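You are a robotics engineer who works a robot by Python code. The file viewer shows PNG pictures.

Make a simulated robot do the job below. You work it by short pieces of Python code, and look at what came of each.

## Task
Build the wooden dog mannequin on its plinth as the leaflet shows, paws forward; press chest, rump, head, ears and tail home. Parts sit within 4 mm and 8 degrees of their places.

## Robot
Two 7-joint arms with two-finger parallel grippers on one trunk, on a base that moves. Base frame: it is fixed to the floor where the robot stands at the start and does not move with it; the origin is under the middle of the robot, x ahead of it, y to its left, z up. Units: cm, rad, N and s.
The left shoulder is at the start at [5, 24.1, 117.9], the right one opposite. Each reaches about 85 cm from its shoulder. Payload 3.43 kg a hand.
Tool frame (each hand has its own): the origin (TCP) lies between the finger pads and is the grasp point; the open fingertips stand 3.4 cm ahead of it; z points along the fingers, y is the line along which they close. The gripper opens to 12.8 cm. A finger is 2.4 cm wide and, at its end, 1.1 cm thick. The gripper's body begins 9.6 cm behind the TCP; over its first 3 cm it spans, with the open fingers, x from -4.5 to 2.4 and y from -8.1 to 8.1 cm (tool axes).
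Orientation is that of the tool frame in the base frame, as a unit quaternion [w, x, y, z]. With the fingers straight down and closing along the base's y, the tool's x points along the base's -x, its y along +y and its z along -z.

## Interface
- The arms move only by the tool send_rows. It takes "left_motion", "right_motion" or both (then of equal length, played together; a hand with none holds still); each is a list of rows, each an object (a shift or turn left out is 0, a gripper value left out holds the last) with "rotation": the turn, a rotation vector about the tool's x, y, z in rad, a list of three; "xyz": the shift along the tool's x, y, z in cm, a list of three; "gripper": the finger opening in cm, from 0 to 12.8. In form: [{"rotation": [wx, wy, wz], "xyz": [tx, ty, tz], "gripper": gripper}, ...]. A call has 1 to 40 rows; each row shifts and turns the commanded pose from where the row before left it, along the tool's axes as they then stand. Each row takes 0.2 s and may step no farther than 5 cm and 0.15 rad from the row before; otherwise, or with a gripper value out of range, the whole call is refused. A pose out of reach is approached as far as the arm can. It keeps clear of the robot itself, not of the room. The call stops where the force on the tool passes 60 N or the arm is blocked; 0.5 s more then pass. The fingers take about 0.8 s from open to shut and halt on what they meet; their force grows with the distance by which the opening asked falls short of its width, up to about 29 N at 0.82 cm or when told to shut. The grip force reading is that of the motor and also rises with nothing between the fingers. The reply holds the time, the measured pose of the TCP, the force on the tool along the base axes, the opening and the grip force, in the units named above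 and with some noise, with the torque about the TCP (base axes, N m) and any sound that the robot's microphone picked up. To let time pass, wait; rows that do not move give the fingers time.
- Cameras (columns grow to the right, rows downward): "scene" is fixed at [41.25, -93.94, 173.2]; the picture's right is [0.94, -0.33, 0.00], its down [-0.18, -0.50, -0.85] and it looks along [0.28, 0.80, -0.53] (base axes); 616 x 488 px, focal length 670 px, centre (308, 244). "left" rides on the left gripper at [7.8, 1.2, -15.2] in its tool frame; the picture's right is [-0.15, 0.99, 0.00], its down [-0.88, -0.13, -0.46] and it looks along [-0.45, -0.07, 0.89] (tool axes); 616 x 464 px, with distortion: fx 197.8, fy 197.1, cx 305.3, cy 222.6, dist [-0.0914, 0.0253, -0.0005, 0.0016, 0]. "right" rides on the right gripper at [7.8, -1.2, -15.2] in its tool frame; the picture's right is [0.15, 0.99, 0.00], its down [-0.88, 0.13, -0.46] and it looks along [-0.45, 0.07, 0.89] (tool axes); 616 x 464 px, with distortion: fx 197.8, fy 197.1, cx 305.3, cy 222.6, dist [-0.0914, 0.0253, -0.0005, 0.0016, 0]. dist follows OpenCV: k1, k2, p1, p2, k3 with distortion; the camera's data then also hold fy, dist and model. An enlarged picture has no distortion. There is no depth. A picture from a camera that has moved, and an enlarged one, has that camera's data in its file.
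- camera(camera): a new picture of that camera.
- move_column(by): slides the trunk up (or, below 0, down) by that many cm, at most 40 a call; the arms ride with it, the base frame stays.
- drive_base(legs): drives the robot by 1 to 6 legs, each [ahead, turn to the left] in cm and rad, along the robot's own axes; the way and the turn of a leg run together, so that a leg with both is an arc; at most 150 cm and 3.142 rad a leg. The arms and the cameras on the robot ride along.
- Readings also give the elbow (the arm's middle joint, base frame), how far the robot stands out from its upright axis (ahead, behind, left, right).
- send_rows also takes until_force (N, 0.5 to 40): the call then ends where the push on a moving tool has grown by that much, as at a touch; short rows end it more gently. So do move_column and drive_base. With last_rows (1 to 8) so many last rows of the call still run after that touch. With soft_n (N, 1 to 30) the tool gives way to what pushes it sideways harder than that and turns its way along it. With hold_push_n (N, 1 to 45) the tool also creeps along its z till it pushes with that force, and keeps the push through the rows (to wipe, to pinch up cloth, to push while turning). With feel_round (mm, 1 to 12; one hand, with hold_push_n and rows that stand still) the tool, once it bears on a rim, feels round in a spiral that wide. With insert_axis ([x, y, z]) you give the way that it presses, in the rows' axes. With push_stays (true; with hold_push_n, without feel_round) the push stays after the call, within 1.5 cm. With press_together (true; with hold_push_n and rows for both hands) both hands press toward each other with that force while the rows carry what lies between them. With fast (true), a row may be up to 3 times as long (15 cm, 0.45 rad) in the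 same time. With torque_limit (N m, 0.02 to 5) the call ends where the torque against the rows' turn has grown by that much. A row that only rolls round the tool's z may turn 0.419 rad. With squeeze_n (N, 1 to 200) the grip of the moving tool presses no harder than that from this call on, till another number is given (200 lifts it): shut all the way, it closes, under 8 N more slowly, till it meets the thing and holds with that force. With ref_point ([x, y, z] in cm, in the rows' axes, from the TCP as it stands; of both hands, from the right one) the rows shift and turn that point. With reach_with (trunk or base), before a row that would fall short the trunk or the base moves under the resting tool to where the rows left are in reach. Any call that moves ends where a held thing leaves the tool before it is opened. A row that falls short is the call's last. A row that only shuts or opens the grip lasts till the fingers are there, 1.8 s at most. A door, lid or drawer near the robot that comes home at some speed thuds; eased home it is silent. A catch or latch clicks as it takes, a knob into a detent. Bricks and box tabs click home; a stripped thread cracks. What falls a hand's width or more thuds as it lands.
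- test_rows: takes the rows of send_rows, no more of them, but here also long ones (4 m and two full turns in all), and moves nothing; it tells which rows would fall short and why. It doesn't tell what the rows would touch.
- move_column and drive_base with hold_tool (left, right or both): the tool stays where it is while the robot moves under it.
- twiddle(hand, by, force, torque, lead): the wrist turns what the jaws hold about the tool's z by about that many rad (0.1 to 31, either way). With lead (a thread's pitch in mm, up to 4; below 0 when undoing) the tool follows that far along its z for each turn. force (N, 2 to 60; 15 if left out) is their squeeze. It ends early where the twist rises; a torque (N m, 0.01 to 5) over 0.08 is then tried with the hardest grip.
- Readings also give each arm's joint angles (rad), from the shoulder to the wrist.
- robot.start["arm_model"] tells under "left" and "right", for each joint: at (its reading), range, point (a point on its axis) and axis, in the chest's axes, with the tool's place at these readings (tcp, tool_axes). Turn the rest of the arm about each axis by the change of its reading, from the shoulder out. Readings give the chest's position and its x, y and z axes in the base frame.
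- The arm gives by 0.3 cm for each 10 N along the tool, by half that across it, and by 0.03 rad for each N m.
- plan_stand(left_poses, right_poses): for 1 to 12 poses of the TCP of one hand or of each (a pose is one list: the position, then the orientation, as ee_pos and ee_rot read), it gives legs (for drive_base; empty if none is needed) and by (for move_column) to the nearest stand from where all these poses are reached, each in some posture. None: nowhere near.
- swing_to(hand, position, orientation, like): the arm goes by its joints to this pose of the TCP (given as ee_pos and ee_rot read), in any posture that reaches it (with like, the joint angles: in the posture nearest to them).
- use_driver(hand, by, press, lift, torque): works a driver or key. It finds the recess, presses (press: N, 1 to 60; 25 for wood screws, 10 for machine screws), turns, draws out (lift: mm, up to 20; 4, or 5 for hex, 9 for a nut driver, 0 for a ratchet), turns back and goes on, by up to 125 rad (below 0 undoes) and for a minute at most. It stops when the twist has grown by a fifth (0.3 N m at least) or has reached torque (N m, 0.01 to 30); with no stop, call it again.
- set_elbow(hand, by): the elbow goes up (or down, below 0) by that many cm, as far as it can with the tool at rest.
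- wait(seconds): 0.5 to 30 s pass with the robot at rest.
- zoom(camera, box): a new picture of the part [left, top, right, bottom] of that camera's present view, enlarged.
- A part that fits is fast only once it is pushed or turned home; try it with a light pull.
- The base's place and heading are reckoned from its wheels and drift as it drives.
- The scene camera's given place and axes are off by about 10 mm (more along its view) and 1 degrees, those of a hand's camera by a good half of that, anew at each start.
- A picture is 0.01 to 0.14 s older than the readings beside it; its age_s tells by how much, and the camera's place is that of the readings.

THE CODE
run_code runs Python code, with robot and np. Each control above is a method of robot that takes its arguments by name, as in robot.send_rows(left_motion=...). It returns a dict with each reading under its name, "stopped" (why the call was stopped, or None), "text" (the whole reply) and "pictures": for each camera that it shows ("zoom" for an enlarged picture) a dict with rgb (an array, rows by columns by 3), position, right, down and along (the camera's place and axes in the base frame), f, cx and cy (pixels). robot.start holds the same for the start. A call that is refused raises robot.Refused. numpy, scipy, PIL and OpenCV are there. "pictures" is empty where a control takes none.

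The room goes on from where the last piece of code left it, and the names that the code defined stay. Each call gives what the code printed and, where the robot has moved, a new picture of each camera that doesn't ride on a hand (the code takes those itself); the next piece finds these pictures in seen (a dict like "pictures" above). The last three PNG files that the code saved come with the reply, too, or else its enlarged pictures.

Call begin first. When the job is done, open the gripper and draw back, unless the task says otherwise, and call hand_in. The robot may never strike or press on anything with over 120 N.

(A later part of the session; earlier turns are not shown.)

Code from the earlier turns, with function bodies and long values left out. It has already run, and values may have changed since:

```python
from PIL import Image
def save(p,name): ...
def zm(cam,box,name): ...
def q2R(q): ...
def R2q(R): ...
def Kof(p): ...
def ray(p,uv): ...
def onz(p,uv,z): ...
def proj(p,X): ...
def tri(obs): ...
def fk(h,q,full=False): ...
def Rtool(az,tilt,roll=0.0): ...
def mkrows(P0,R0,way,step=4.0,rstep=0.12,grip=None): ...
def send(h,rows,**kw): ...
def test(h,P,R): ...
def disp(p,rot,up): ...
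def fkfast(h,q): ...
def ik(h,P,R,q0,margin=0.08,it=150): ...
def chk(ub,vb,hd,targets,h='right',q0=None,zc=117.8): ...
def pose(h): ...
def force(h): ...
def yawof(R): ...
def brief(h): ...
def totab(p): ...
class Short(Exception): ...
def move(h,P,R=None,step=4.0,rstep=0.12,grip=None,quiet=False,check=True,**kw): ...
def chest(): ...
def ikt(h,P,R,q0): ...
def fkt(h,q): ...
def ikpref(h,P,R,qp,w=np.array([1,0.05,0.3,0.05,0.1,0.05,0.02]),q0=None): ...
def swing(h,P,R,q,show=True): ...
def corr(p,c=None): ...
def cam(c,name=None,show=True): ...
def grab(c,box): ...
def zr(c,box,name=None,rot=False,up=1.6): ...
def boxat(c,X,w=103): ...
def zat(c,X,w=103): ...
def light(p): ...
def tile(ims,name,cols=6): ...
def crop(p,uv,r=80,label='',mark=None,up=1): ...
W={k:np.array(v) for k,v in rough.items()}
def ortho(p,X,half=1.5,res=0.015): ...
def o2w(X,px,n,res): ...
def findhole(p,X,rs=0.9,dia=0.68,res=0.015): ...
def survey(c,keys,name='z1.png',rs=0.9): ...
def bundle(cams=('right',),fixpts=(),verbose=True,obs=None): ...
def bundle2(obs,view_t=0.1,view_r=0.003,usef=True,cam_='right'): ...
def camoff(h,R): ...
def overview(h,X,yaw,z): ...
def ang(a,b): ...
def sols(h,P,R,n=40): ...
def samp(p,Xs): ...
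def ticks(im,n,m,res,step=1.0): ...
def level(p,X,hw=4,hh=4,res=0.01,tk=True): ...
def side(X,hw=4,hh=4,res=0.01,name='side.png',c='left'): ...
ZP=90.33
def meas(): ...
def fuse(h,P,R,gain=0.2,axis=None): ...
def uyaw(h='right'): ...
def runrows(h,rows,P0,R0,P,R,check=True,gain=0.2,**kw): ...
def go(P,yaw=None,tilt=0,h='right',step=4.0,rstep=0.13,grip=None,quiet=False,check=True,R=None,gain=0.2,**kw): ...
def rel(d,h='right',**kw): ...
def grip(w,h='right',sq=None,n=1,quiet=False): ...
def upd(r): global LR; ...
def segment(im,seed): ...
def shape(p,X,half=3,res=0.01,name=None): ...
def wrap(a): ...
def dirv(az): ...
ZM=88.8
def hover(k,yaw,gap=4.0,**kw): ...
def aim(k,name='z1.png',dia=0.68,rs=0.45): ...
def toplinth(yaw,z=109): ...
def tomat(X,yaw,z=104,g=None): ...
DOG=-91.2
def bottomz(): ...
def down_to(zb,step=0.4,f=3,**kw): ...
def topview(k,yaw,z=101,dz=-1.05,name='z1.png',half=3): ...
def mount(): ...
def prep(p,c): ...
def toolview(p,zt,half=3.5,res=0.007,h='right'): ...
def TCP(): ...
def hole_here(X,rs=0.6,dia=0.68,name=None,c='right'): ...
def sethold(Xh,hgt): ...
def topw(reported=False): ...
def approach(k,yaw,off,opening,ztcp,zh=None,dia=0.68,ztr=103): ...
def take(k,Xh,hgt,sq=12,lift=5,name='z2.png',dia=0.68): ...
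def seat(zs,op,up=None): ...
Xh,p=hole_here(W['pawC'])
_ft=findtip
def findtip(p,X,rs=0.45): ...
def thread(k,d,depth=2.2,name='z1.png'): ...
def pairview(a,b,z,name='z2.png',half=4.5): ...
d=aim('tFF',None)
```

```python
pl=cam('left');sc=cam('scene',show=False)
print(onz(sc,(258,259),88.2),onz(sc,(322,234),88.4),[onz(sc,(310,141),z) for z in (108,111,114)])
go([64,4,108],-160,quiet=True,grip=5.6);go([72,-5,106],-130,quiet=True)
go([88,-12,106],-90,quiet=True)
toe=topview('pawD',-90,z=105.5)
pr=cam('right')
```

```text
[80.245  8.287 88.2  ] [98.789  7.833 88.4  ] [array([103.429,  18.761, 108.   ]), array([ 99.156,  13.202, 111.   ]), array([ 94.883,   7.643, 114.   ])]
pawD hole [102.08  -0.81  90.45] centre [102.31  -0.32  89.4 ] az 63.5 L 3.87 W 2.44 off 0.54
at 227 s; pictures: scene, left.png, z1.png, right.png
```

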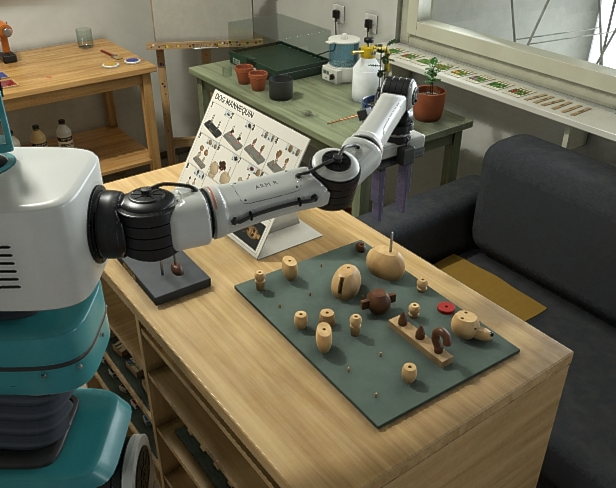

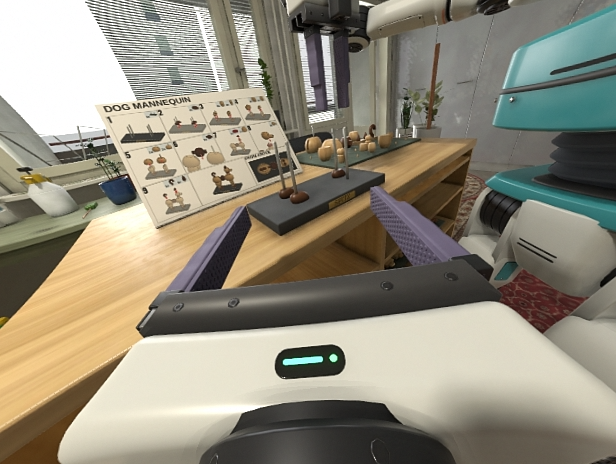

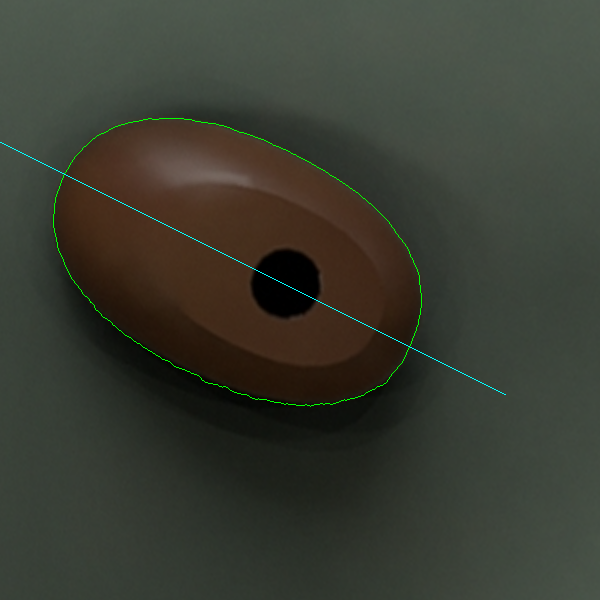

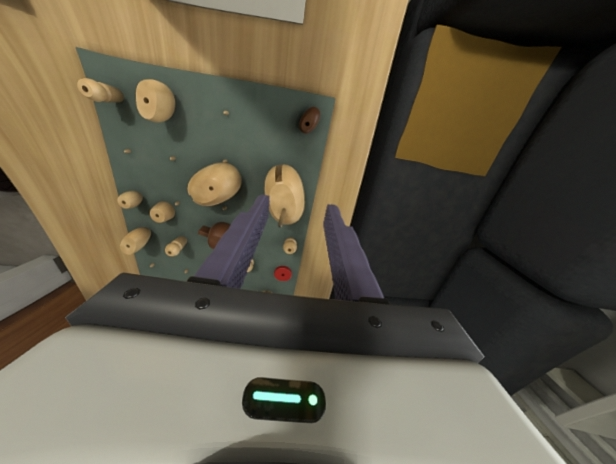

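```python
go([100.5,-7,105.5],toe+90-360)
Xh=approach('pawD',toe+90-360,0.54*dirv(toe),5.4,ZM+3.4+0.25)
r=rel([0,0,-0.6],step=0.1,until_force=2.0)
Xh,p=hole_here(W['pawD'])
Image.fromarray(toolview(p,TCP()[2]-ZM-0.6,4,0.01)).save('z2.png')
```

```text
right pos [100.51  -6.99 105.54] yaw 153.4 F [ 0.6  0.1 -0.2] open 5.57 gf 0.1 q [1.47, 1.18, -1.14, 0.91, -1.82, 1.81, 1.1] stopped None err [0.01 0.01 0.04]
hole [102.07  -0.86  90.45] dia 0.679 rel tcp [-0.07 -0.42 -4.91]
right pos [102.4   -0.54  92.47] yaw 153.5 F [0.8 0.3 0.3] open 5.36 gf 0.1 q [1.3, 0.89, -1.15, 0.51, -1.83, 1.52, 1.01] stopped None err [ 0.09 -0.16  0.02]
hole [101.98  -0.77  90.45] dia 0.681 rel tcp [-0.33 -0.39 -2.  ]
centring error [-0.09  0.09  0.  ]
right pos [102.39  -0.35  92.36] yaw 153.5 F [ 0.9 -0.6 -0.1] open 5.36 gf 0.1 q [1.3, 0.88, -1.15, 0.5, -1.83, 1.52, 1.0] stopped stopped in row 4 (right hand): the force on the tool changed by as much as was asked err [0.07 0.03 0.51]
hole [101.95  -0.78  90.45] dia 0.684 rel tcp [-0.36 -0.4  -1.91]
at 237 s; pictures: scene, z2.png
```

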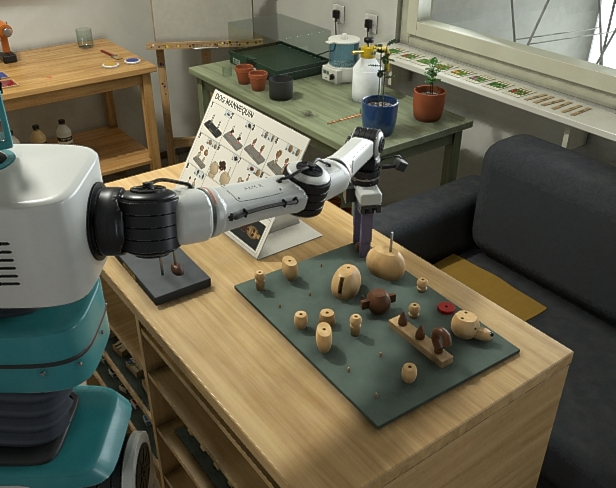

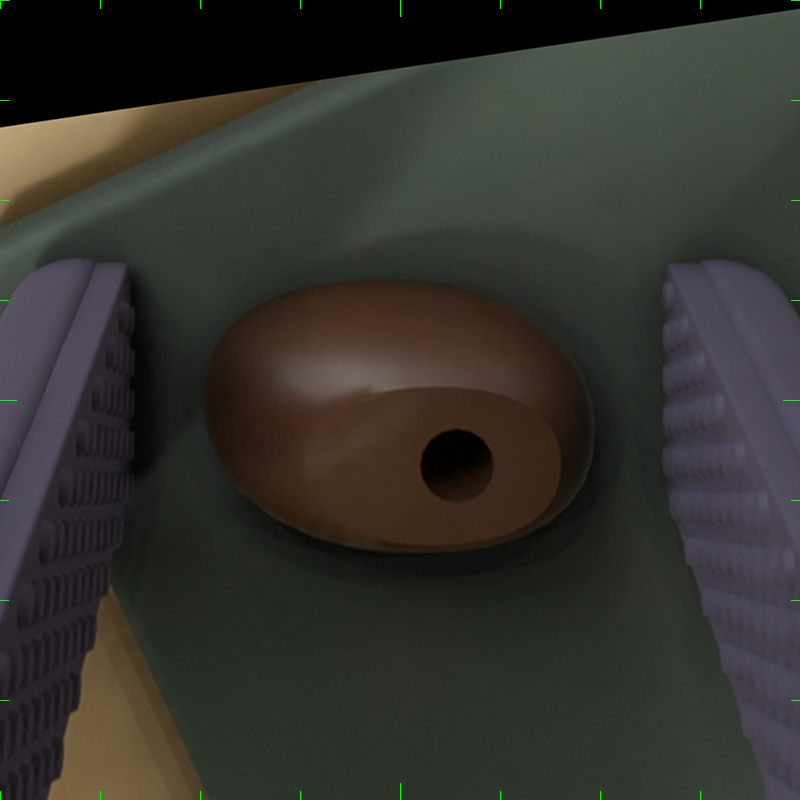

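```python
take('pawD',Xh,1.63,sq=10)
go([*TCP()[:2],106.5],quiet=True)
go([90,-8,106.5],-180,quiet=True)
toplinth(DOG+90)
hover('tFN',DOG+90,4.0)
d=aim('tFN')
side(W['tFN']+[0,0,2.5],4,3,0.01,'z3.png');
```

```text
right pos [102.19  -0.43  92.3 ] yaw 153.5 F [ 0.4  0.2 -1. ] open 3.81 gf 8.4 q [1.29, 0.89, -1.15, 0.52, -1.83, 1.52, 1.01] stopped None
right pos [102.49  -0.44  97.24] yaw 153.5 F [-0.6  1.8  0.3] open 3.81 gf 8.5 q [1.39, 0.92, -1.16, 0.56, -1.86, 1.62, 1.03] stopped None err [ 0.18 -0.06 -0.12]
hole [101.99  -0.85  95.45] dia 0.686 rel tcp [-0.32 -0.47 -1.91]
held top (tool) [-0.08  0.56  1.91]
right pos [ 58.83  13.89 108.44] yaw -1.4 F [ 0.7 -0.3 -0.4] open 3.78 gf 8.7 q [1.62, 0.77, -1.33, 2.04, -1.41, 1.8, -0.88] stopped None err [ 0.04 -0.17 -0.07]
tip [ 58.89  14.81 100.97] score 26.4 vs stored [0.   0.19 0.  ] | hole shift [-0.  0.  0.] dia 0.690 | need [0.   0.22 0.  ]
at 251 s; pictures: scene, z2.png, z1.png, z3.png
```

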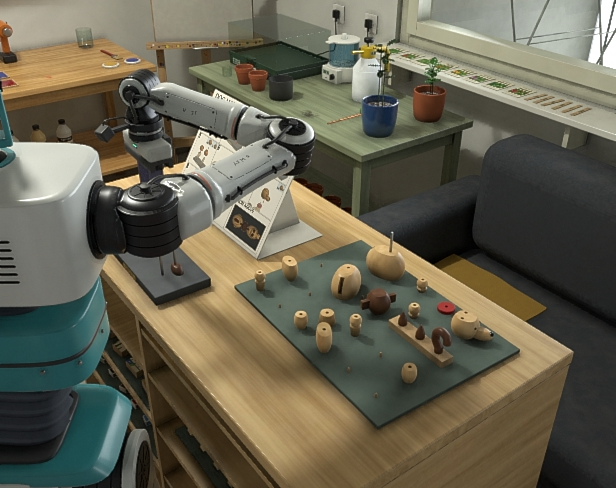

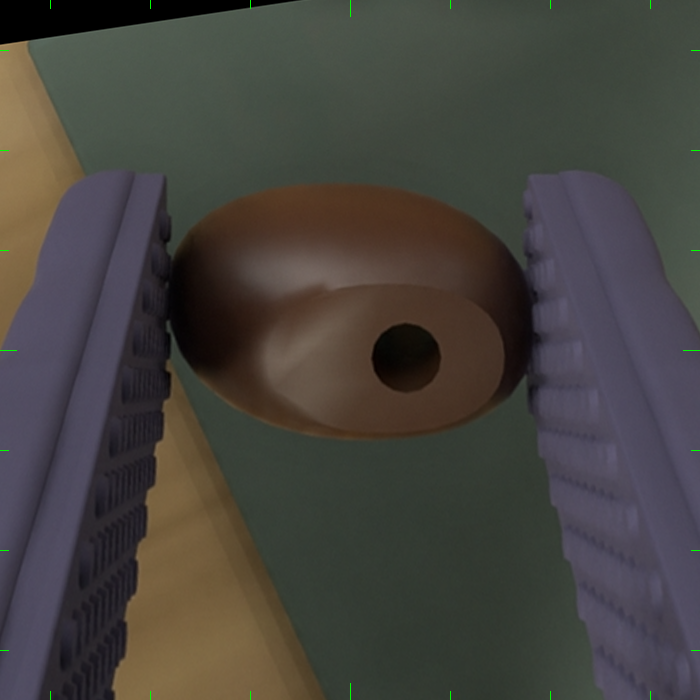

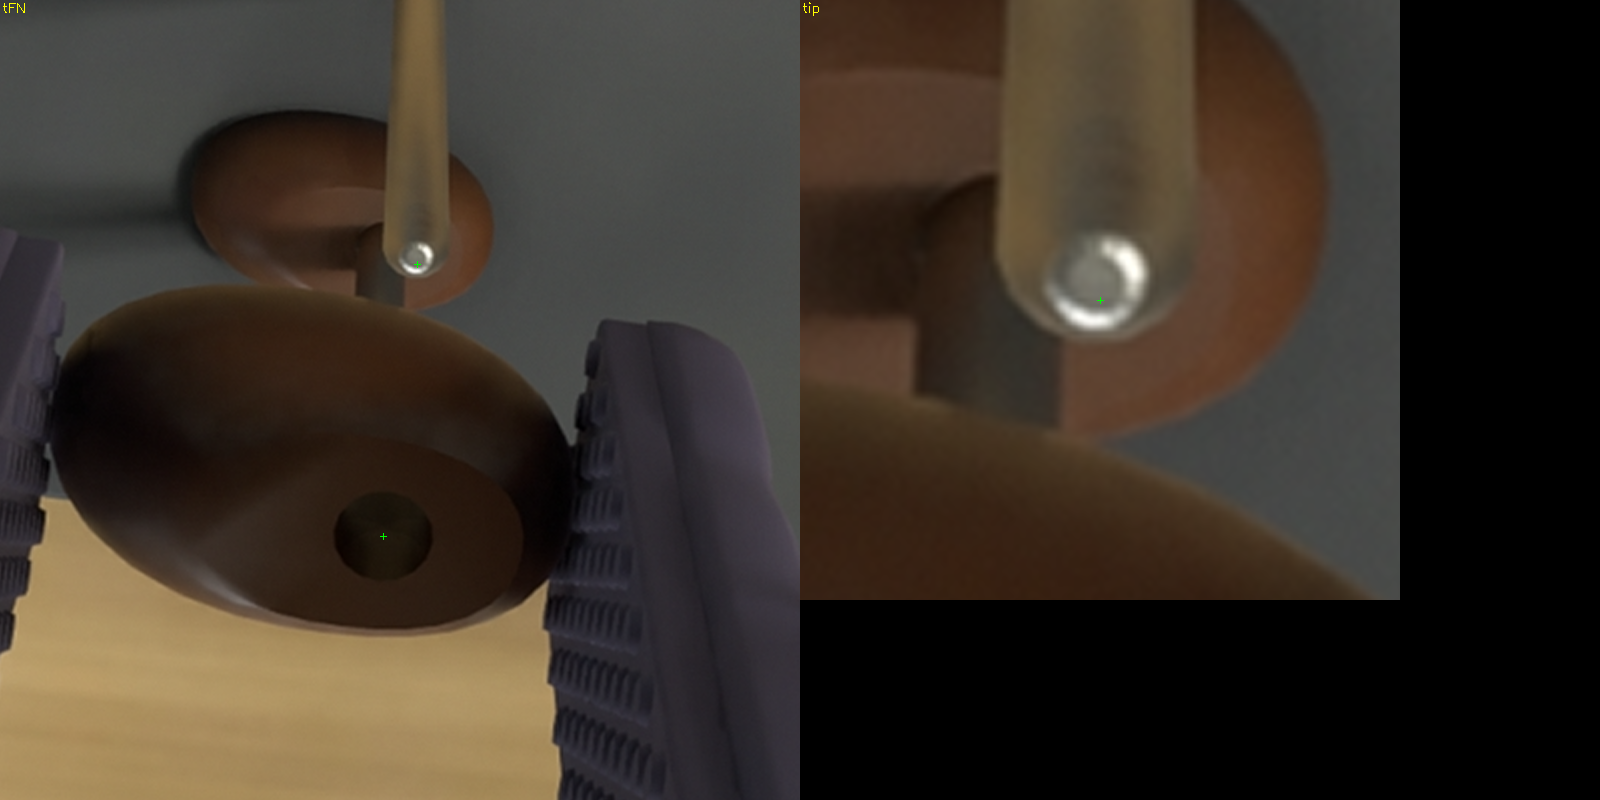

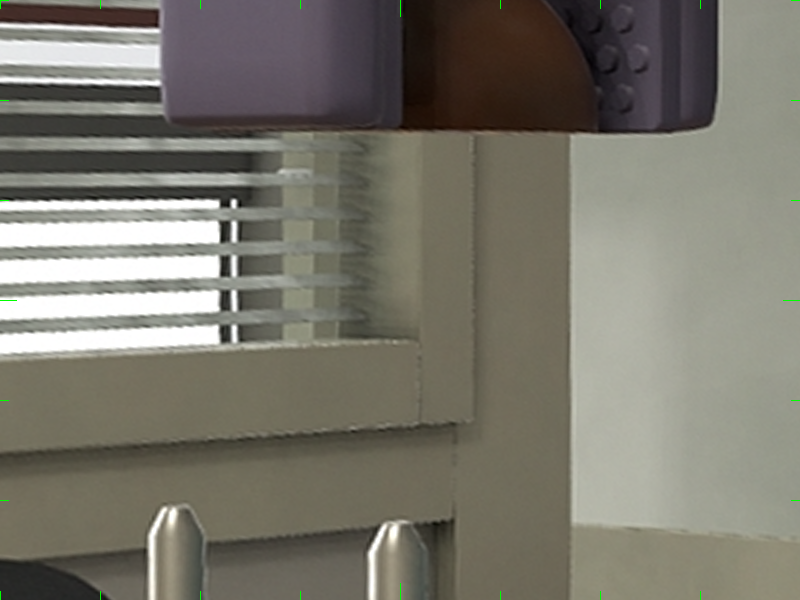

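```python
def findtip(p,X,rs=0.45):
    uv,Xw,s=_ft(p,X,rs);d=Xw-p['position'];d[2]=0;Xw=Xw+0.02*d/np.linalg.norm(d);return proj(p,Xw),Xw,s
if thread('tFN',[-0.05,0.19],name=None):
    seat(ZP,5.0)
    go([68.5,21,109],0,grip=12.8)
    cam('right',show=False);X=np.array([60.6,21.2,ZP+0.6]);p=zat('right',X,160);Image.fromarray(ortho(p,X,10.5,0.018)[250:-250]).save('z1.png')
    side([60.6,21.5,94],10,6,0.02,'z2.png')
```

```text
right pos [ 58.83  14.13 102.32] yaw -1.2 F [-0.2 -0.9  0.3] open 3.78 gf 8.7 q [1.5, 0.79, -1.4, 2.07, -1.56, 1.7, -0.89] stopped None err [ 0.07 -0.08  0.01]
bottom 98.77 tip 100.97 [0.0, 0.0, -0.02]
right pos [58.71 14.02 93.94] yaw -1.2 F [-0.6  0.2  0.4] open 3.78 gf 8.4 q [1.34, 0.79, -1.5, 2.06, -1.76, 1.56, -0.91] stopped stopped in row 5 (right hand): the force on the tool changed by as much as was asked err [-0.05 -0.19  0.17]
bottom 90.40 seat 90.33
right pos [58.82 14.08 93.84] yaw -1.2 F [ 0.5 -0.3  1.7] open 4.99 gf 0.0 q [1.34, 0.79, -1.5, 2.06, -1.76, 1.56, -0.91] stopped None
right pos [ 68.57  20.95 108.75] yaw 0.0 F [ 0.4 -0.   0.2] open 12.76 gf 0.0 q [1.63, 0.69, -1.36, 1.57, -1.52, 1.81, -1.3] stopped None err [ 0.07 -0.05 -0.25]
at 265 s; pictures: scene, z1.png, z2.png
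```

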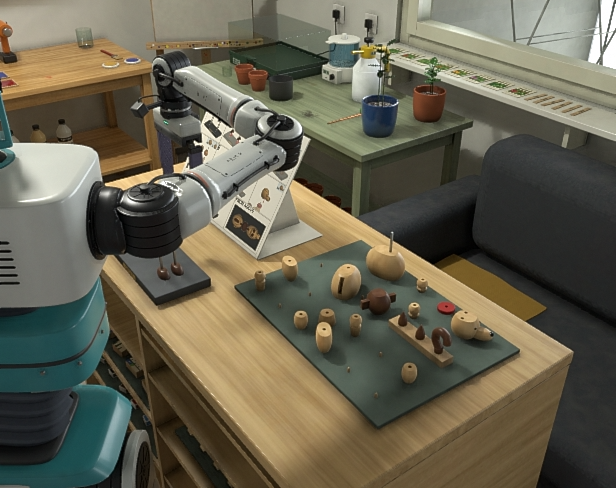

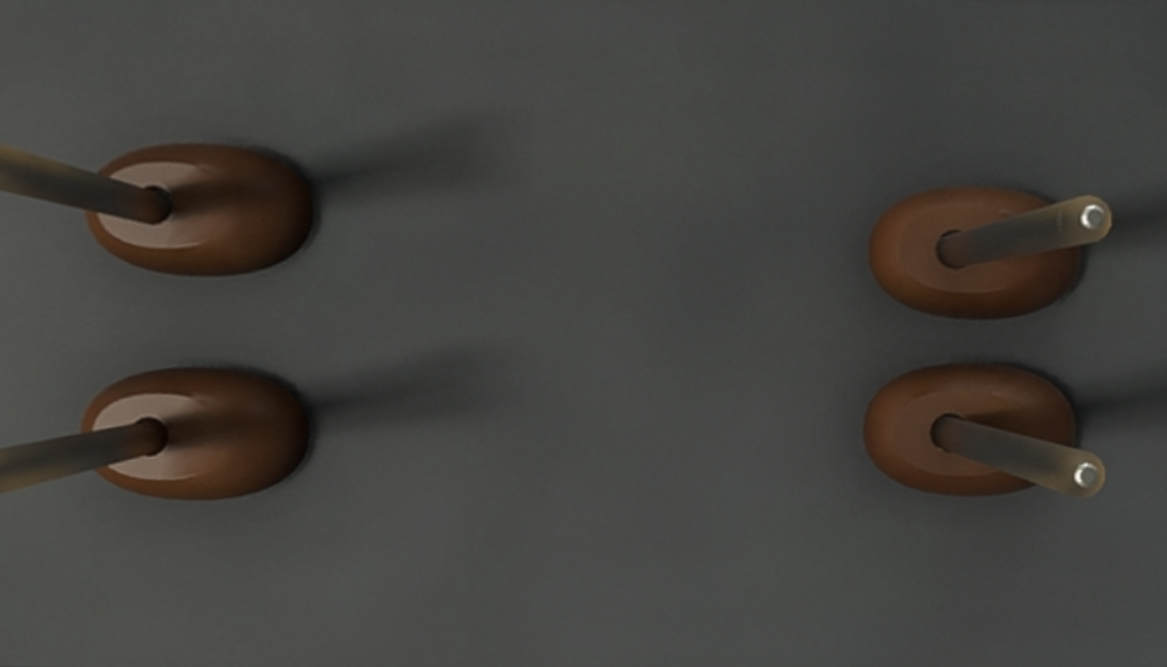

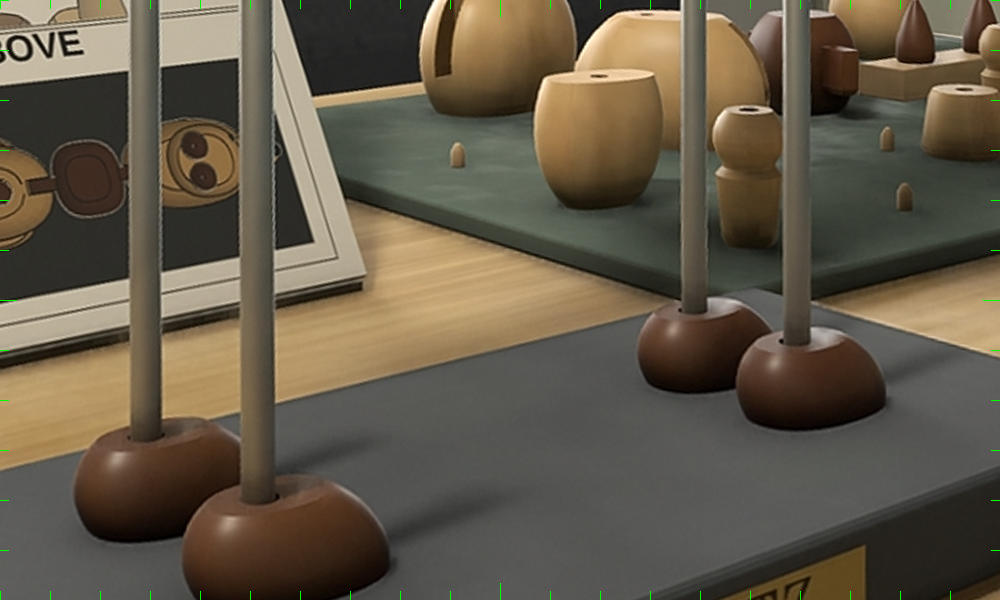

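```python
Z0=np.zeros(3)
tomat([90,-18],-90,z=106,g=4.2)
Xh=approach('hockA',-90,Z0,4.2,92.9,ztr=105.5)
take('hockA',Xh,W['hockA'][2]-ZM,sq=12)
toplinth(-1.2)
hover('tRF',-1.2,3.5)
d=aim('tRF')
side(W['tRF']+[0,0,3],4,4,0.01,'z3.png');
```

```text
hole [101.84 -21.08  91.83] dia 0.682 rel tcp [-0.03 -0.06 -4.94]
right pos [101.89 -20.94  93.01] yaw -90.0 F [-0.1 -0.7 -0.5] open 4.22 gf 0.0 q [1.13, 1.42, -1.23, 0.86, -1.55, 1.45, -1.19] stopped None err [0.05 0.15 0.11]
hole [101.88 -21.05  91.83] dia 0.683 rel tcp [ 0.05  0.04 -1.07]
centring error [0.05 0.04 0.  ]
right pos [101.88 -20.94  93.01] yaw -90.0 F [0.1 0.9 0.4] open 2.23 gf 10.0 q [1.13, 1.42, -1.23, 0.86, -1.55, 1.45, -1.19] stopped None
right pos [101.91 -21.12  98.02] yaw -90.0 F [-0.2 -0.4  0.3] open 2.23 gf 9.7 q [1.24, 1.44, -1.17, 0.88, -1.65, 1.6, -1.18] stopped None err [ 0.07 -0.04  0.12]
hole [101.84 -21.06  96.83] dia 0.683 rel tcp [ 0.    0.03 -1.07]
held top (tool) [0.03 0.   1.07]
right pos [ 62.71  28.45 108.58] yaw -1.2 F [-0.8 -1.1 -0.6] open 2.23 gf 10.0 q [1.67, 0.4, -1.44, 1.35, -1.52, 1.76, -1.21] stopped None err [-0.09 -0.07  0.01]
tip [ 62.83  28.58 100.97] score 24.1 vs stored [0.05 0.06 0.  ] | hole shift [0. 0. 0.] dia 0.683 | need [0.07 0.07 0.  ]
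at 288 s; pictures: scene, z2.png, z1.png, z3.png
```

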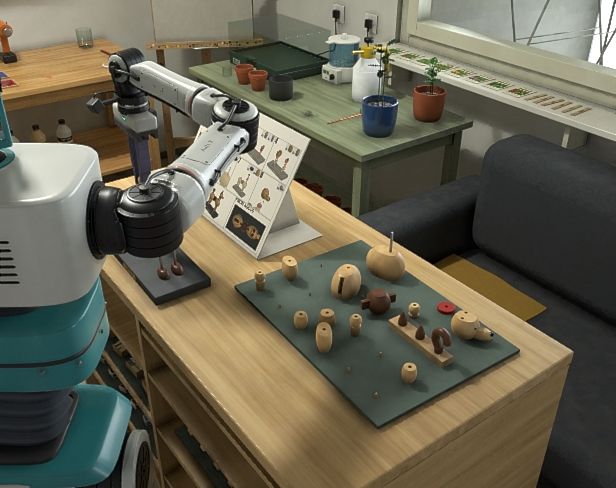

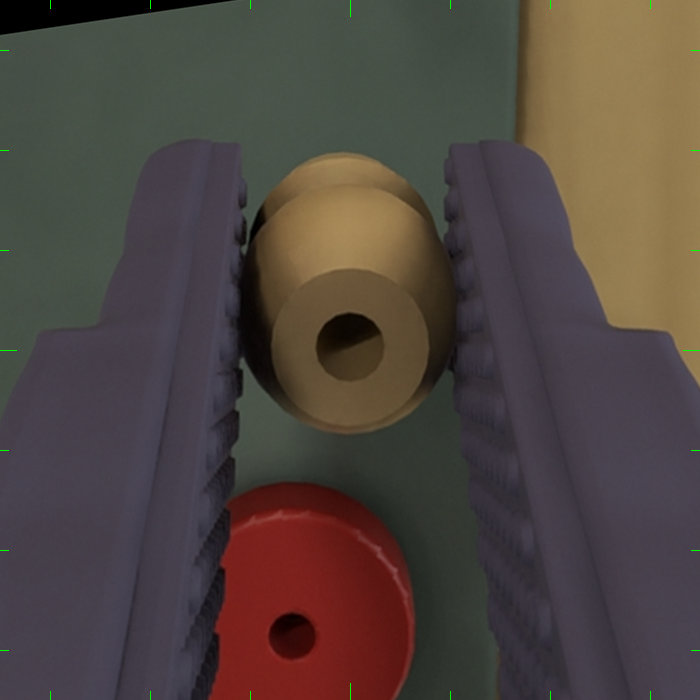

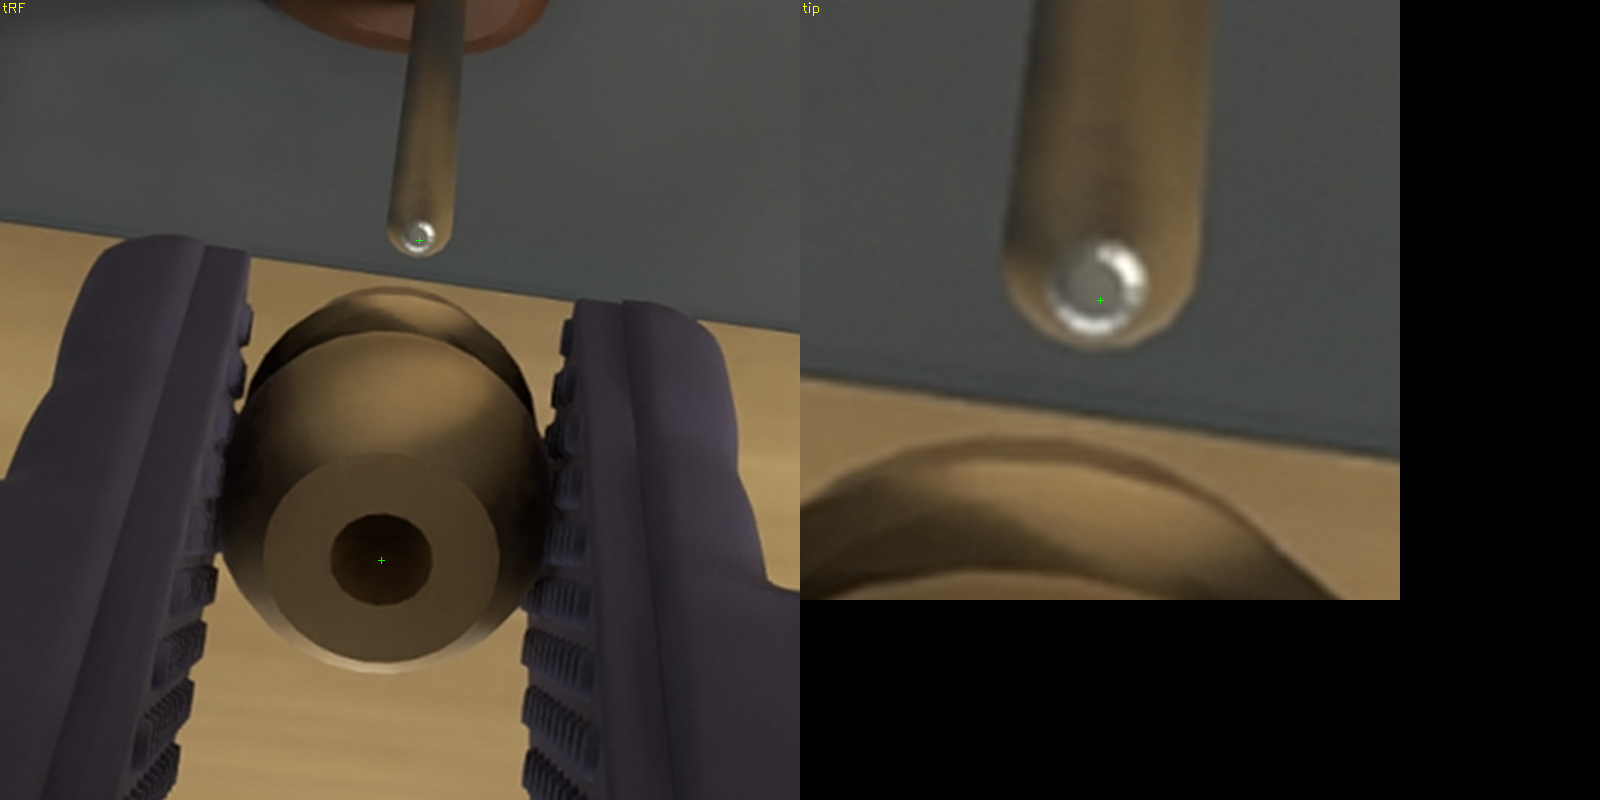

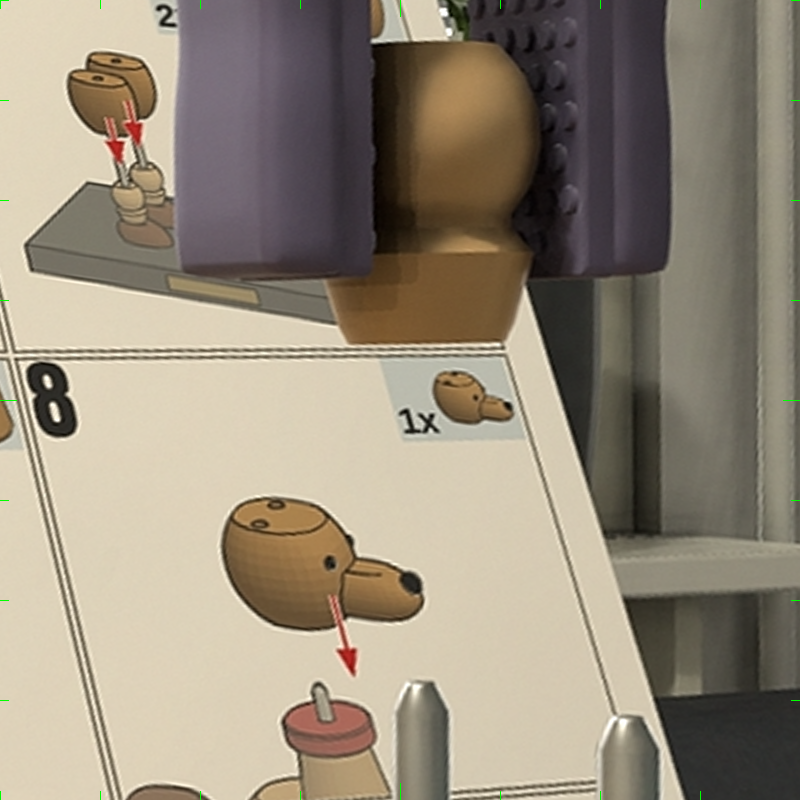

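```python
assert thread('tRF',[0.04,0.05],name=None)
seat(ZP+1.65,3.6)
side([60.6,26,95],8,6,0.02,'z3.png')
tomat([90,-22],-90,z=106,g=4.0)
Xh=approach('hockB',-20,Z0,4.0,92.9,ztr=105.5)
take('hockB',Xh,W['hockB'][2]-ZM,sq=12)
toplinth(-1.2)
hover('tRN',-1.2,3.5)
d=aim('tRN')
```

```text
right pos [ 62.7   28.56 102.78] yaw -1.1 F [-0.2  0.3  0.3] open 2.23 gf 9.6 q [1.58, 0.42, -1.48, 1.39, -1.58, 1.66, -1.21] stopped None err [-0.12  0.   -0.09]
bottom 98.77 tip 100.97 [0.03, 0.0, -0.01]
right pos [62.69 28.54 96.13] yaw -1.4 F [ 0.5  1.1 -0.6] open 2.24 gf 10.0 q [1.47, 0.42, -1.53, 1.39, -1.66, 1.56, -1.21] stopped stopped in row 5 (right hand): the force on the tool changed by as much as was asked err [-0.14 -0.02  0.15]
bottom 92.03 seat 91.98
right pos [62.77 28.62 95.99] yaw -1.4 F [ 0.  -0.6 -0.1] open 3.63 gf 0.1 q [1.47, 0.42, -1.53, 1.39, -1.66, 1.55, -1.21] stopped None
hole [ 94.16 -26.62  91.82] dia 0.682 rel tcp [ 0.02  0.03 -4.93]
right pos [ 94.22 -26.7   92.84] yaw -19.9 F [0.6 0.2 0.4] open 4.02 gf 0.1 q [1.36, 1.78, -1.63, 1.35, -1.48, 1.32, -2.29] stopped None err [ 0.06 -0.08 -0.06]
hole [ 94.19 -26.61  91.82] dia 0.684 rel tcp [ 0.03  0.01 -1.08]
centring error [0.03 0.01 0.  ]
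right pos [ 94.22 -26.71  92.84] yaw -19.9 F [-0.7 -0.2  0.6] open 2.26 gf 9.9 q [1.36, 1.78, -1.63, 1.35, -1.48, 1.32, -2.29] stopped None
right pos [ 94.21 -26.6   97.94] yaw -19.9 F [ 0.6 -0.5 -0.3] open 2.26 gf 10.0 q [1.35, 1.8, -1.48, 1.37, -1.5, 1.46, -2.28] stopped None err [0.05 0.02 0.04]
hole [ 94.19 -26.63  96.82] dia 0.684 rel tcp [ 0.03 -0.01 -1.08]
held top (tool) [-0.03 -0.    1.08]
right pos [ 58.7   28.68 108.56] yaw -1.0 F [-0.2 -0.7 -0.5] open 2.26 gf 10.0 q [1.68, 0.35, -1.44, 1.4, -1.5, 1.76, -1.11] stopped None err [-0.04  0.06 -0.01]
tip [ 58.76  28.61 100.97] score 25.1 vs stored [-0.02 -0.    0.  ] | hole shift [-0.01  0.    0.  ] dia 0.685 | need [-0.   -0.02  0.  ]
at 324 s; pictures: scene, z3.png, z2.png, z1.png
```

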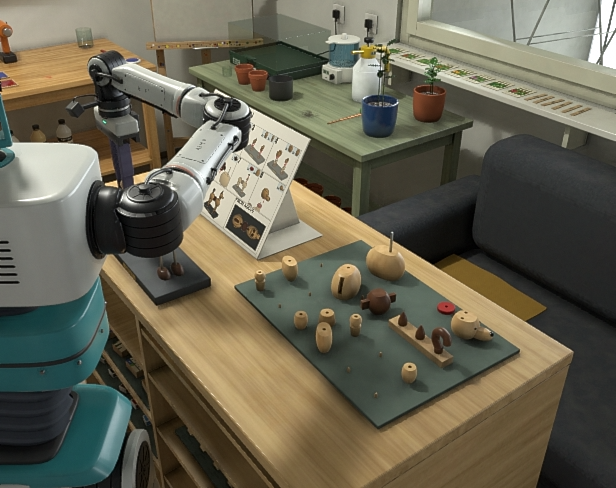

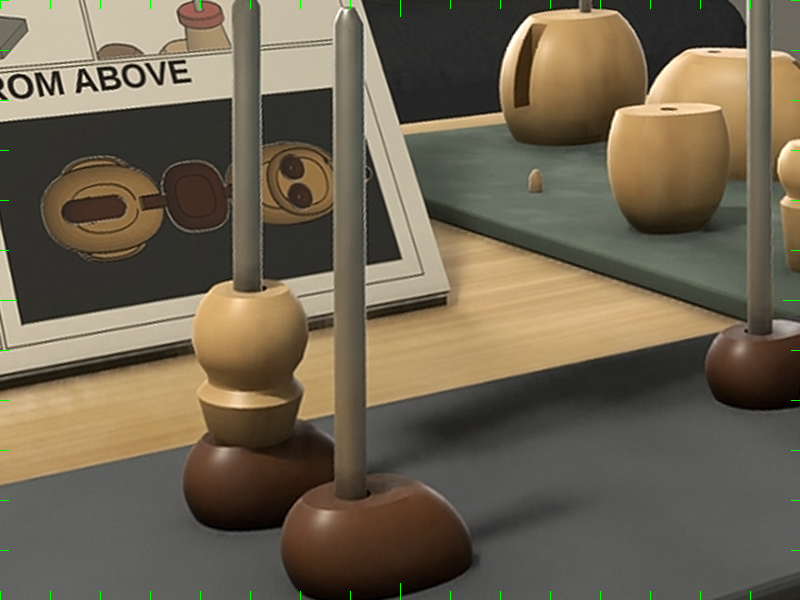

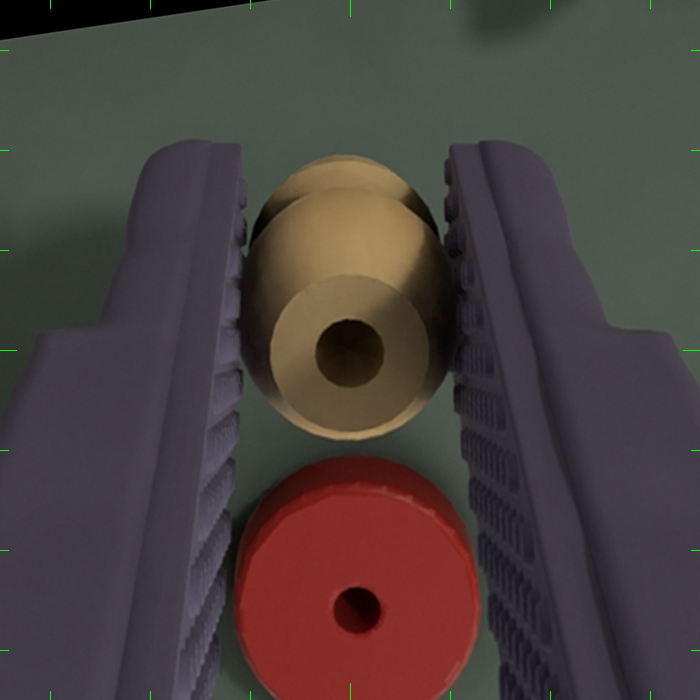

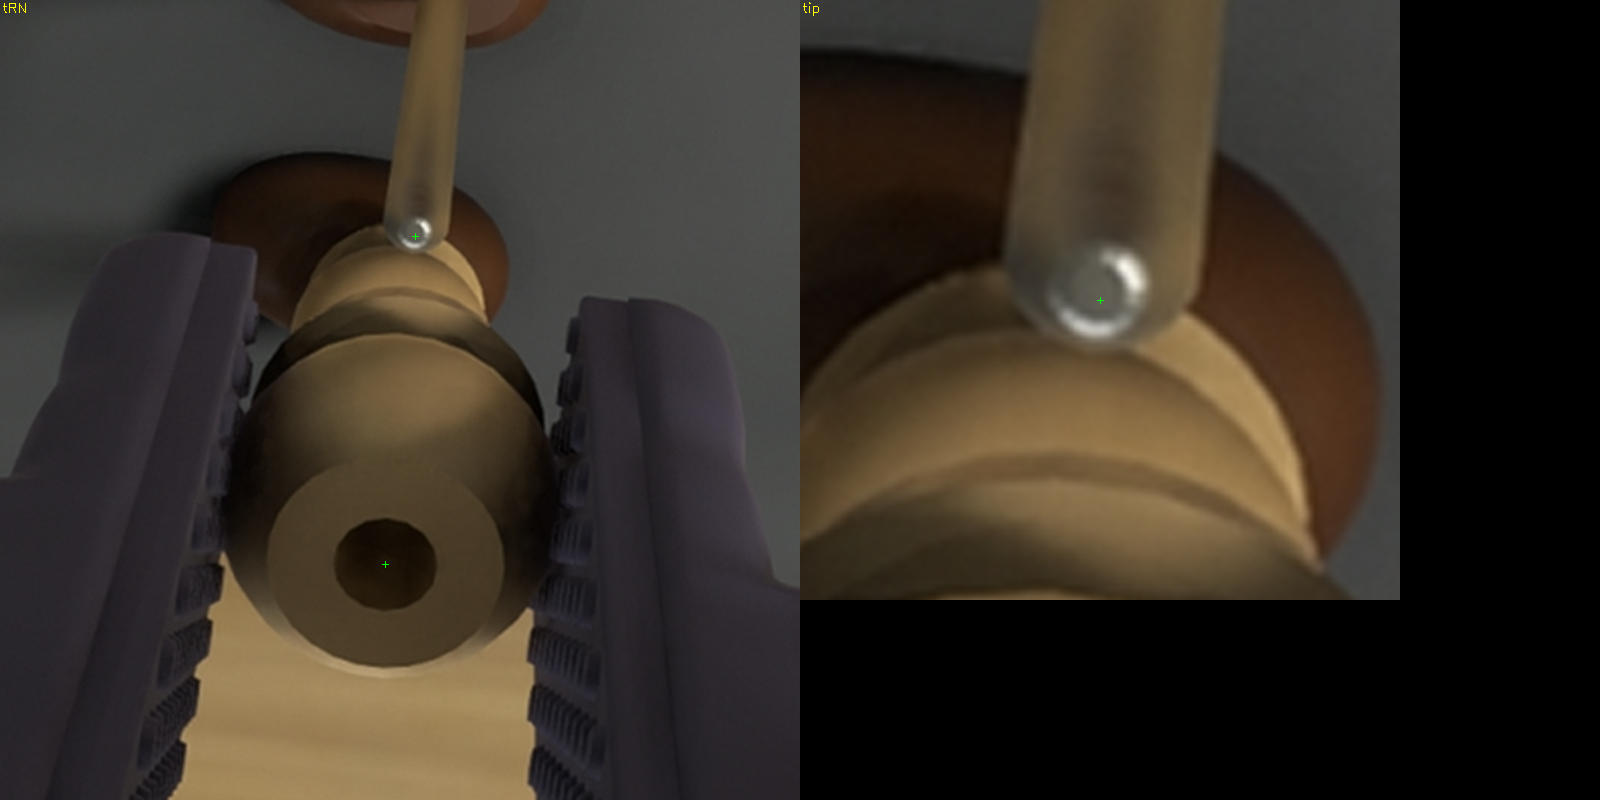

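```python
BIAS=np.array([-0.03,-0.015,0])
assert thread('tRN',d+BIAS,name=None)
seat(ZP+1.65,3.6)
side([60.6,26,95],8,6,0.02,'z3.png')
go([64,4,108],quiet=True,grip=4.0)
Xh=approach('shinA',-1.2,Z0,4.0,93.9,ztr=104)
take('shinA',Xh,W['shinA'][2]-ZM,sq=12)
go([*TCP()[:2],106],quiet=True);go([64,5,110],quiet=True)
hover('tFF',-1.2,3.0)
d=aim('tFF')
side(W['tFF']+[0,0,3],4,4,0.01,'z2.png');
```

```text
right pos [ 58.73  28.71 102.83] yaw -0.9 F [-0.2  0.4 -0.5] open 2.26 gf 9.9 q [1.58, 0.37, -1.48, 1.45, -1.57, 1.67, -1.1] stopped None err [ 0.03  0.11 -0.04]
bottom 98.77 tip 100.97 [0.01, 0.02, 0.01]
right pos [58.74 28.59 95.87] yaw -0.9 F [0.8 0.2 1.3] open 2.26 gf 9.9 q [1.47, 0.37, -1.54, 1.45, -1.66, 1.56, -1.1] stopped None err [ 0.04 -0.01 -0.11]
bottom 91.88 seat 91.98
right pos [58.52 28.58 95.81] yaw -0.9 F [-0.1  0.6  0.1] open 3.64 gf 0.1 q [1.47, 0.38, -1.54, 1.45, -1.66, 1.55, -1.1] stopped None
hole [74.29 -0.47 93.27] dia 0.686 rel tcp [-0.03 -0.01 -4.85]
right pos [74.33 -0.37 93.82] yaw -1.0 F [-0.2 -0.2  1. ] open 4.04 gf 0.1 q [1.28, 1.42, -1.46, 2.08, -1.7, 1.44, -1.51] stopped None err [ 0.03  0.1  -0.08]
hole [74.3  -0.54 93.27] dia 0.688 rel tcp [ 0.01 -0.08 -0.63]
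centring error [ 0.01 -0.08  0.  ]
right pos [74.28 -0.39 93.82] yaw -1.5 F [-0.3 -0.1 -1.1] open 2.23 gf 10.8 q [1.28, 1.43, -1.46, 2.09, -1.7, 1.44, -1.5] stopped None
right pos [74.38 -0.46 98.92] yaw -1.4 F [ 0.7 -0.2  0.1] open 2.23 gf 11.0 q [1.45, 1.44, -1.47, 2.11, -1.6, 1.56, -1.5] stopped None err [0.09 0.01 0.02]
hole [74.35 -0.48 98.27] dia 0.684 rel tcp [ 0.05 -0.01 -0.63]
held top (tool) [-0.05 -0.01  0.63]
right pos [ 62.01  14.73 109.15] yaw -1.4 F [ 0.  -0.9  0.5] open 2.23 gf 10.8 q [1.68, 0.81, -1.39, 1.95, -1.41, 1.78, -1.0] stopped None err [-0.02  0.17  0.08]
tip [ 62.09  14.52 100.97] score 26.6 vs stored [ 0.   -0.02  0.  ] | hole shift [-0.  0.  0.] dia 0.685 | need [ 0.01 -0.06  0.  ]
at 351 s; pictures: scene, z3.png, z1.png, z2.png
```

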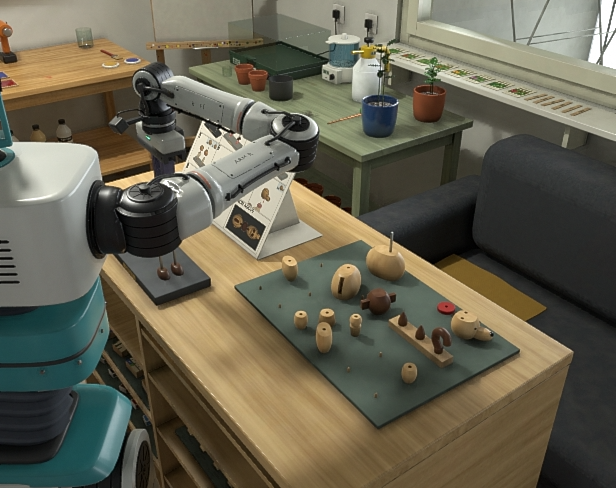

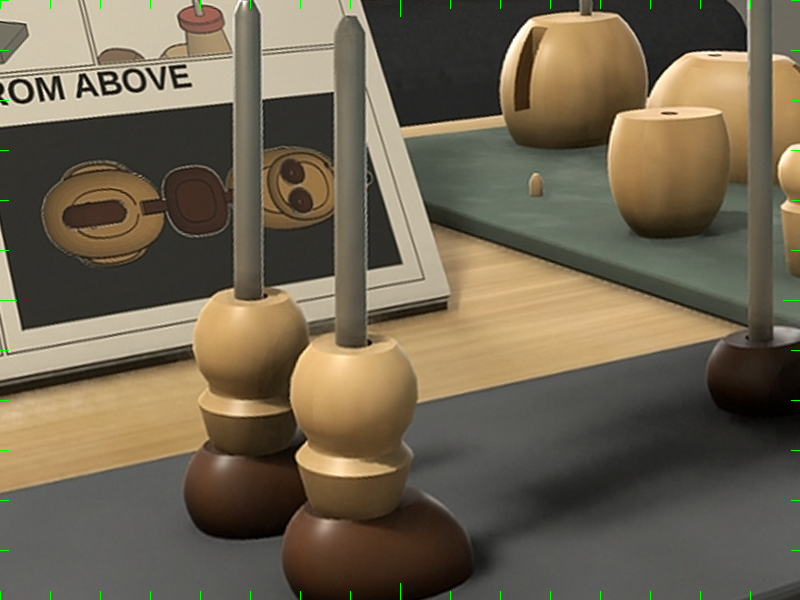

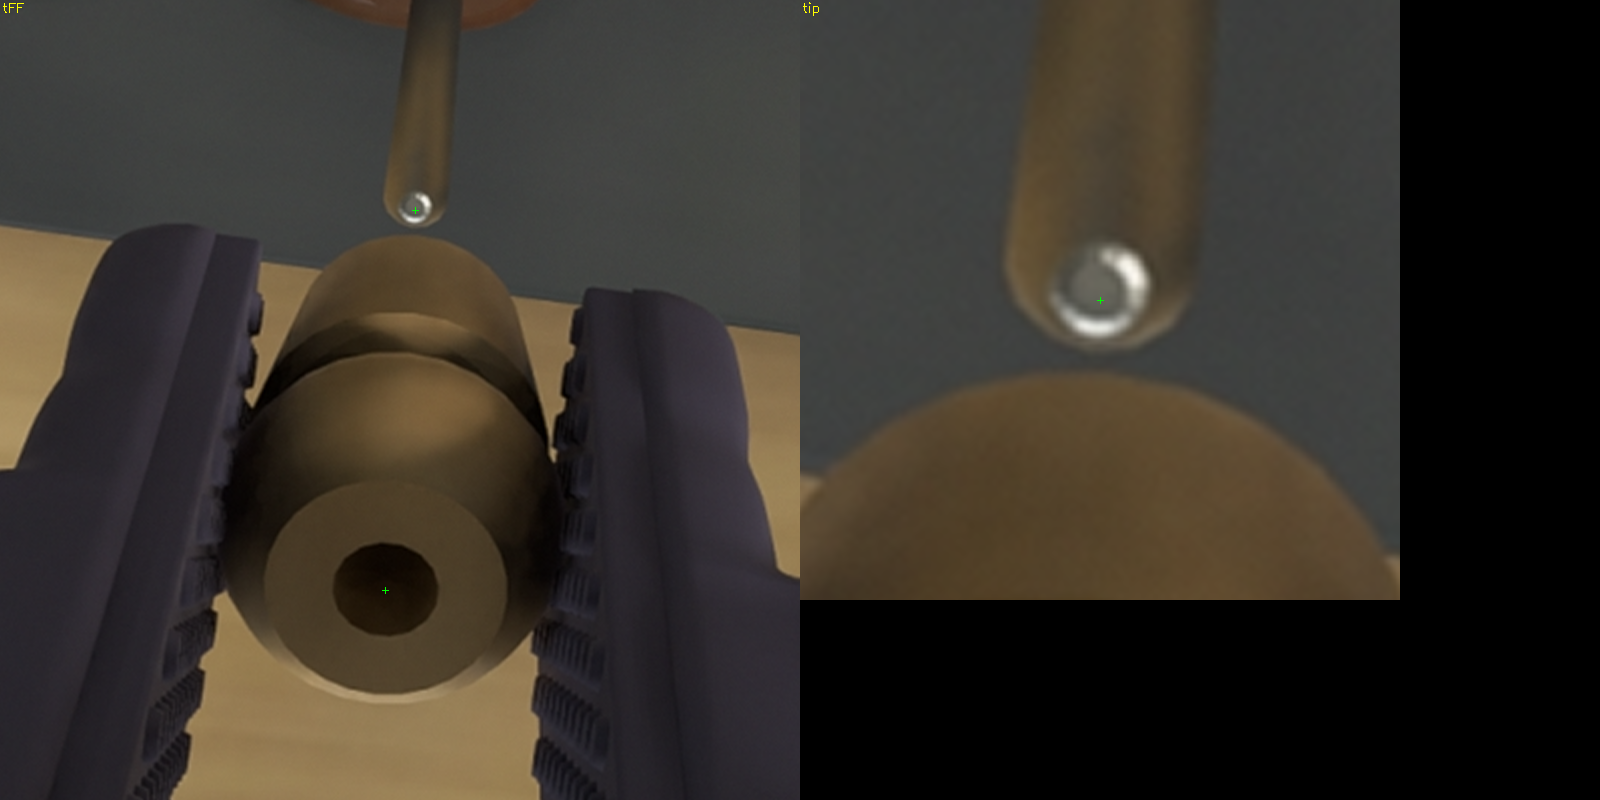

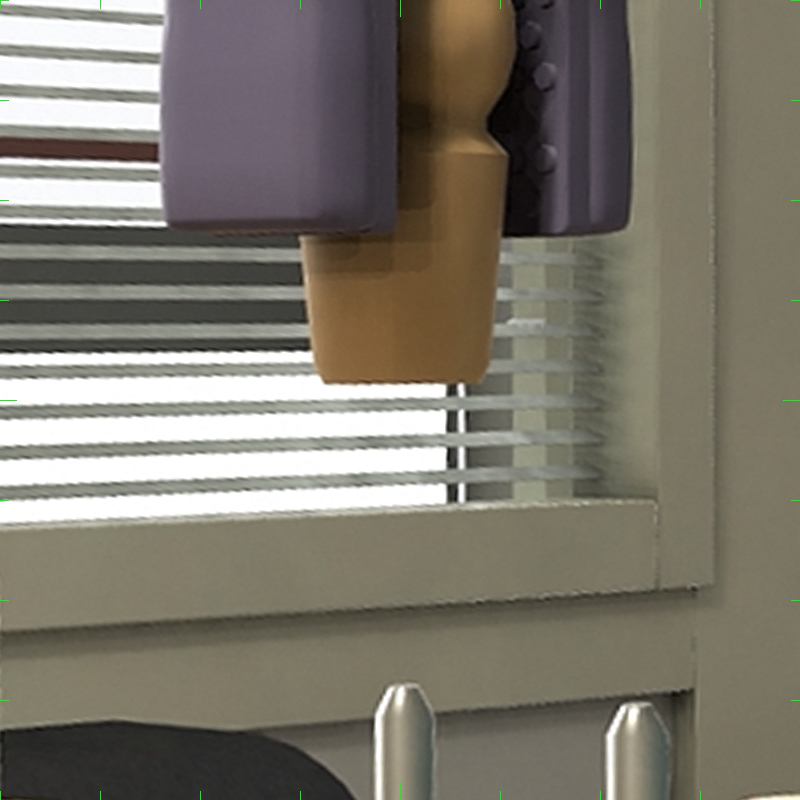

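```python
assert thread('tFF',d+BIAS,name=None)
seat(ZP+1.65,3.6)
tomat([81,-24],-45,z=104,g=4.0)
Xh=approach('shinB',-45,Z0,4.0,93.9,ztr=104)
take('shinB',Xh,W['shinB'][2]-ZM,sq=12)
toplinth(-1.2,110)
hover('tFN',-1.2,3.0)
d=aim('tFN')
side(W['tFN']+[0,0,-1],6,8,0.016,'z2.png');
```

```text
right pos [ 61.98  14.42 103.88] yaw -1.4 F [-0.1  0.3 -1. ] open 2.22 gf 11.0 q [1.57, 0.83, -1.44, 2.0, -1.52, 1.7, -1.0] stopped None err [-0.03 -0.09  0.01]
bottom 98.77 tip 100.97 [0.0, 0.03, 0.02]
right pos [62.05 14.6  96.97] yaw -1.4 F [-0.4  0.2 -0.8] open 2.22 gf 10.9 q [1.44, 0.84, -1.51, 2.0, -1.66, 1.58, -1.01] stopped None err [ 0.05  0.08 -0.01]
bottom 91.88 seat 91.98
right pos [62.05 14.59 96.96] yaw -1.4 F [-0.7  0.2 -0.6] open 3.65 gf 0.1 q [1.44, 0.84, -1.51, 2.0, -1.66, 1.58, -1.01] stopped None
hole [ 81.13 -24.06  93.23] dia 0.687 rel tcp [ 0.13 -0.03 -4.9 ]
right pos [ 81.14 -24.13  93.74] yaw -45.0 F [-0.  -0.4  1.1] open 4.02 gf 0.1 q [1.52, 2.08, -1.72, 1.98, -1.63, 1.38, -1.51] stopped None err [ 0.01 -0.07 -0.16]
hole [ 81.07 -24.02  93.23] dia 0.690 rel tcp [-0.06  0.04 -0.67]
centring error [-0.06  0.04  0.  ]
right pos [ 81.12 -24.11  93.77] yaw -45.0 F [-0.8  0.1  0.3] open 2.25 gf 11.5 q [1.52, 2.08, -1.72, 1.98, -1.63, 1.38, -1.51] stopped None
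right pos [ 81.19 -24.11  98.81] yaw -45.0 F [ 0.4  0.2 -0.1] open 2.25 gf 11.6 q [1.54, 2.1, -1.56, 1.99, -1.57, 1.55, -1.52] stopped None err [ 0.05 -0.05 -0.09]
hole [ 81.07 -24.02  98.23] dia 0.687 rel tcp [-0.06  0.04 -0.67]
held top (tool) [ 0.07 -0.01  0.67]
right pos [ 58.97  14.56 108.99] yaw -0.9 F [ 0.5 -0.2 -0.5] open 2.25 gf 11.2 q [1.69, 0.76, -1.38, 2.0, -1.38, 1.78, -0.9] stopped None err [ 0.01 -0.07 -0.08]
tip [ 58.96  14.66 100.97] score 28.8 vs stored [0.07 0.04 0.  ] | hole shift [-0.  0.  0.] dia 0.688 | need [0.08 0.05 0.  ]
at 380 s; pictures: scene, z1.png, z2.png
```

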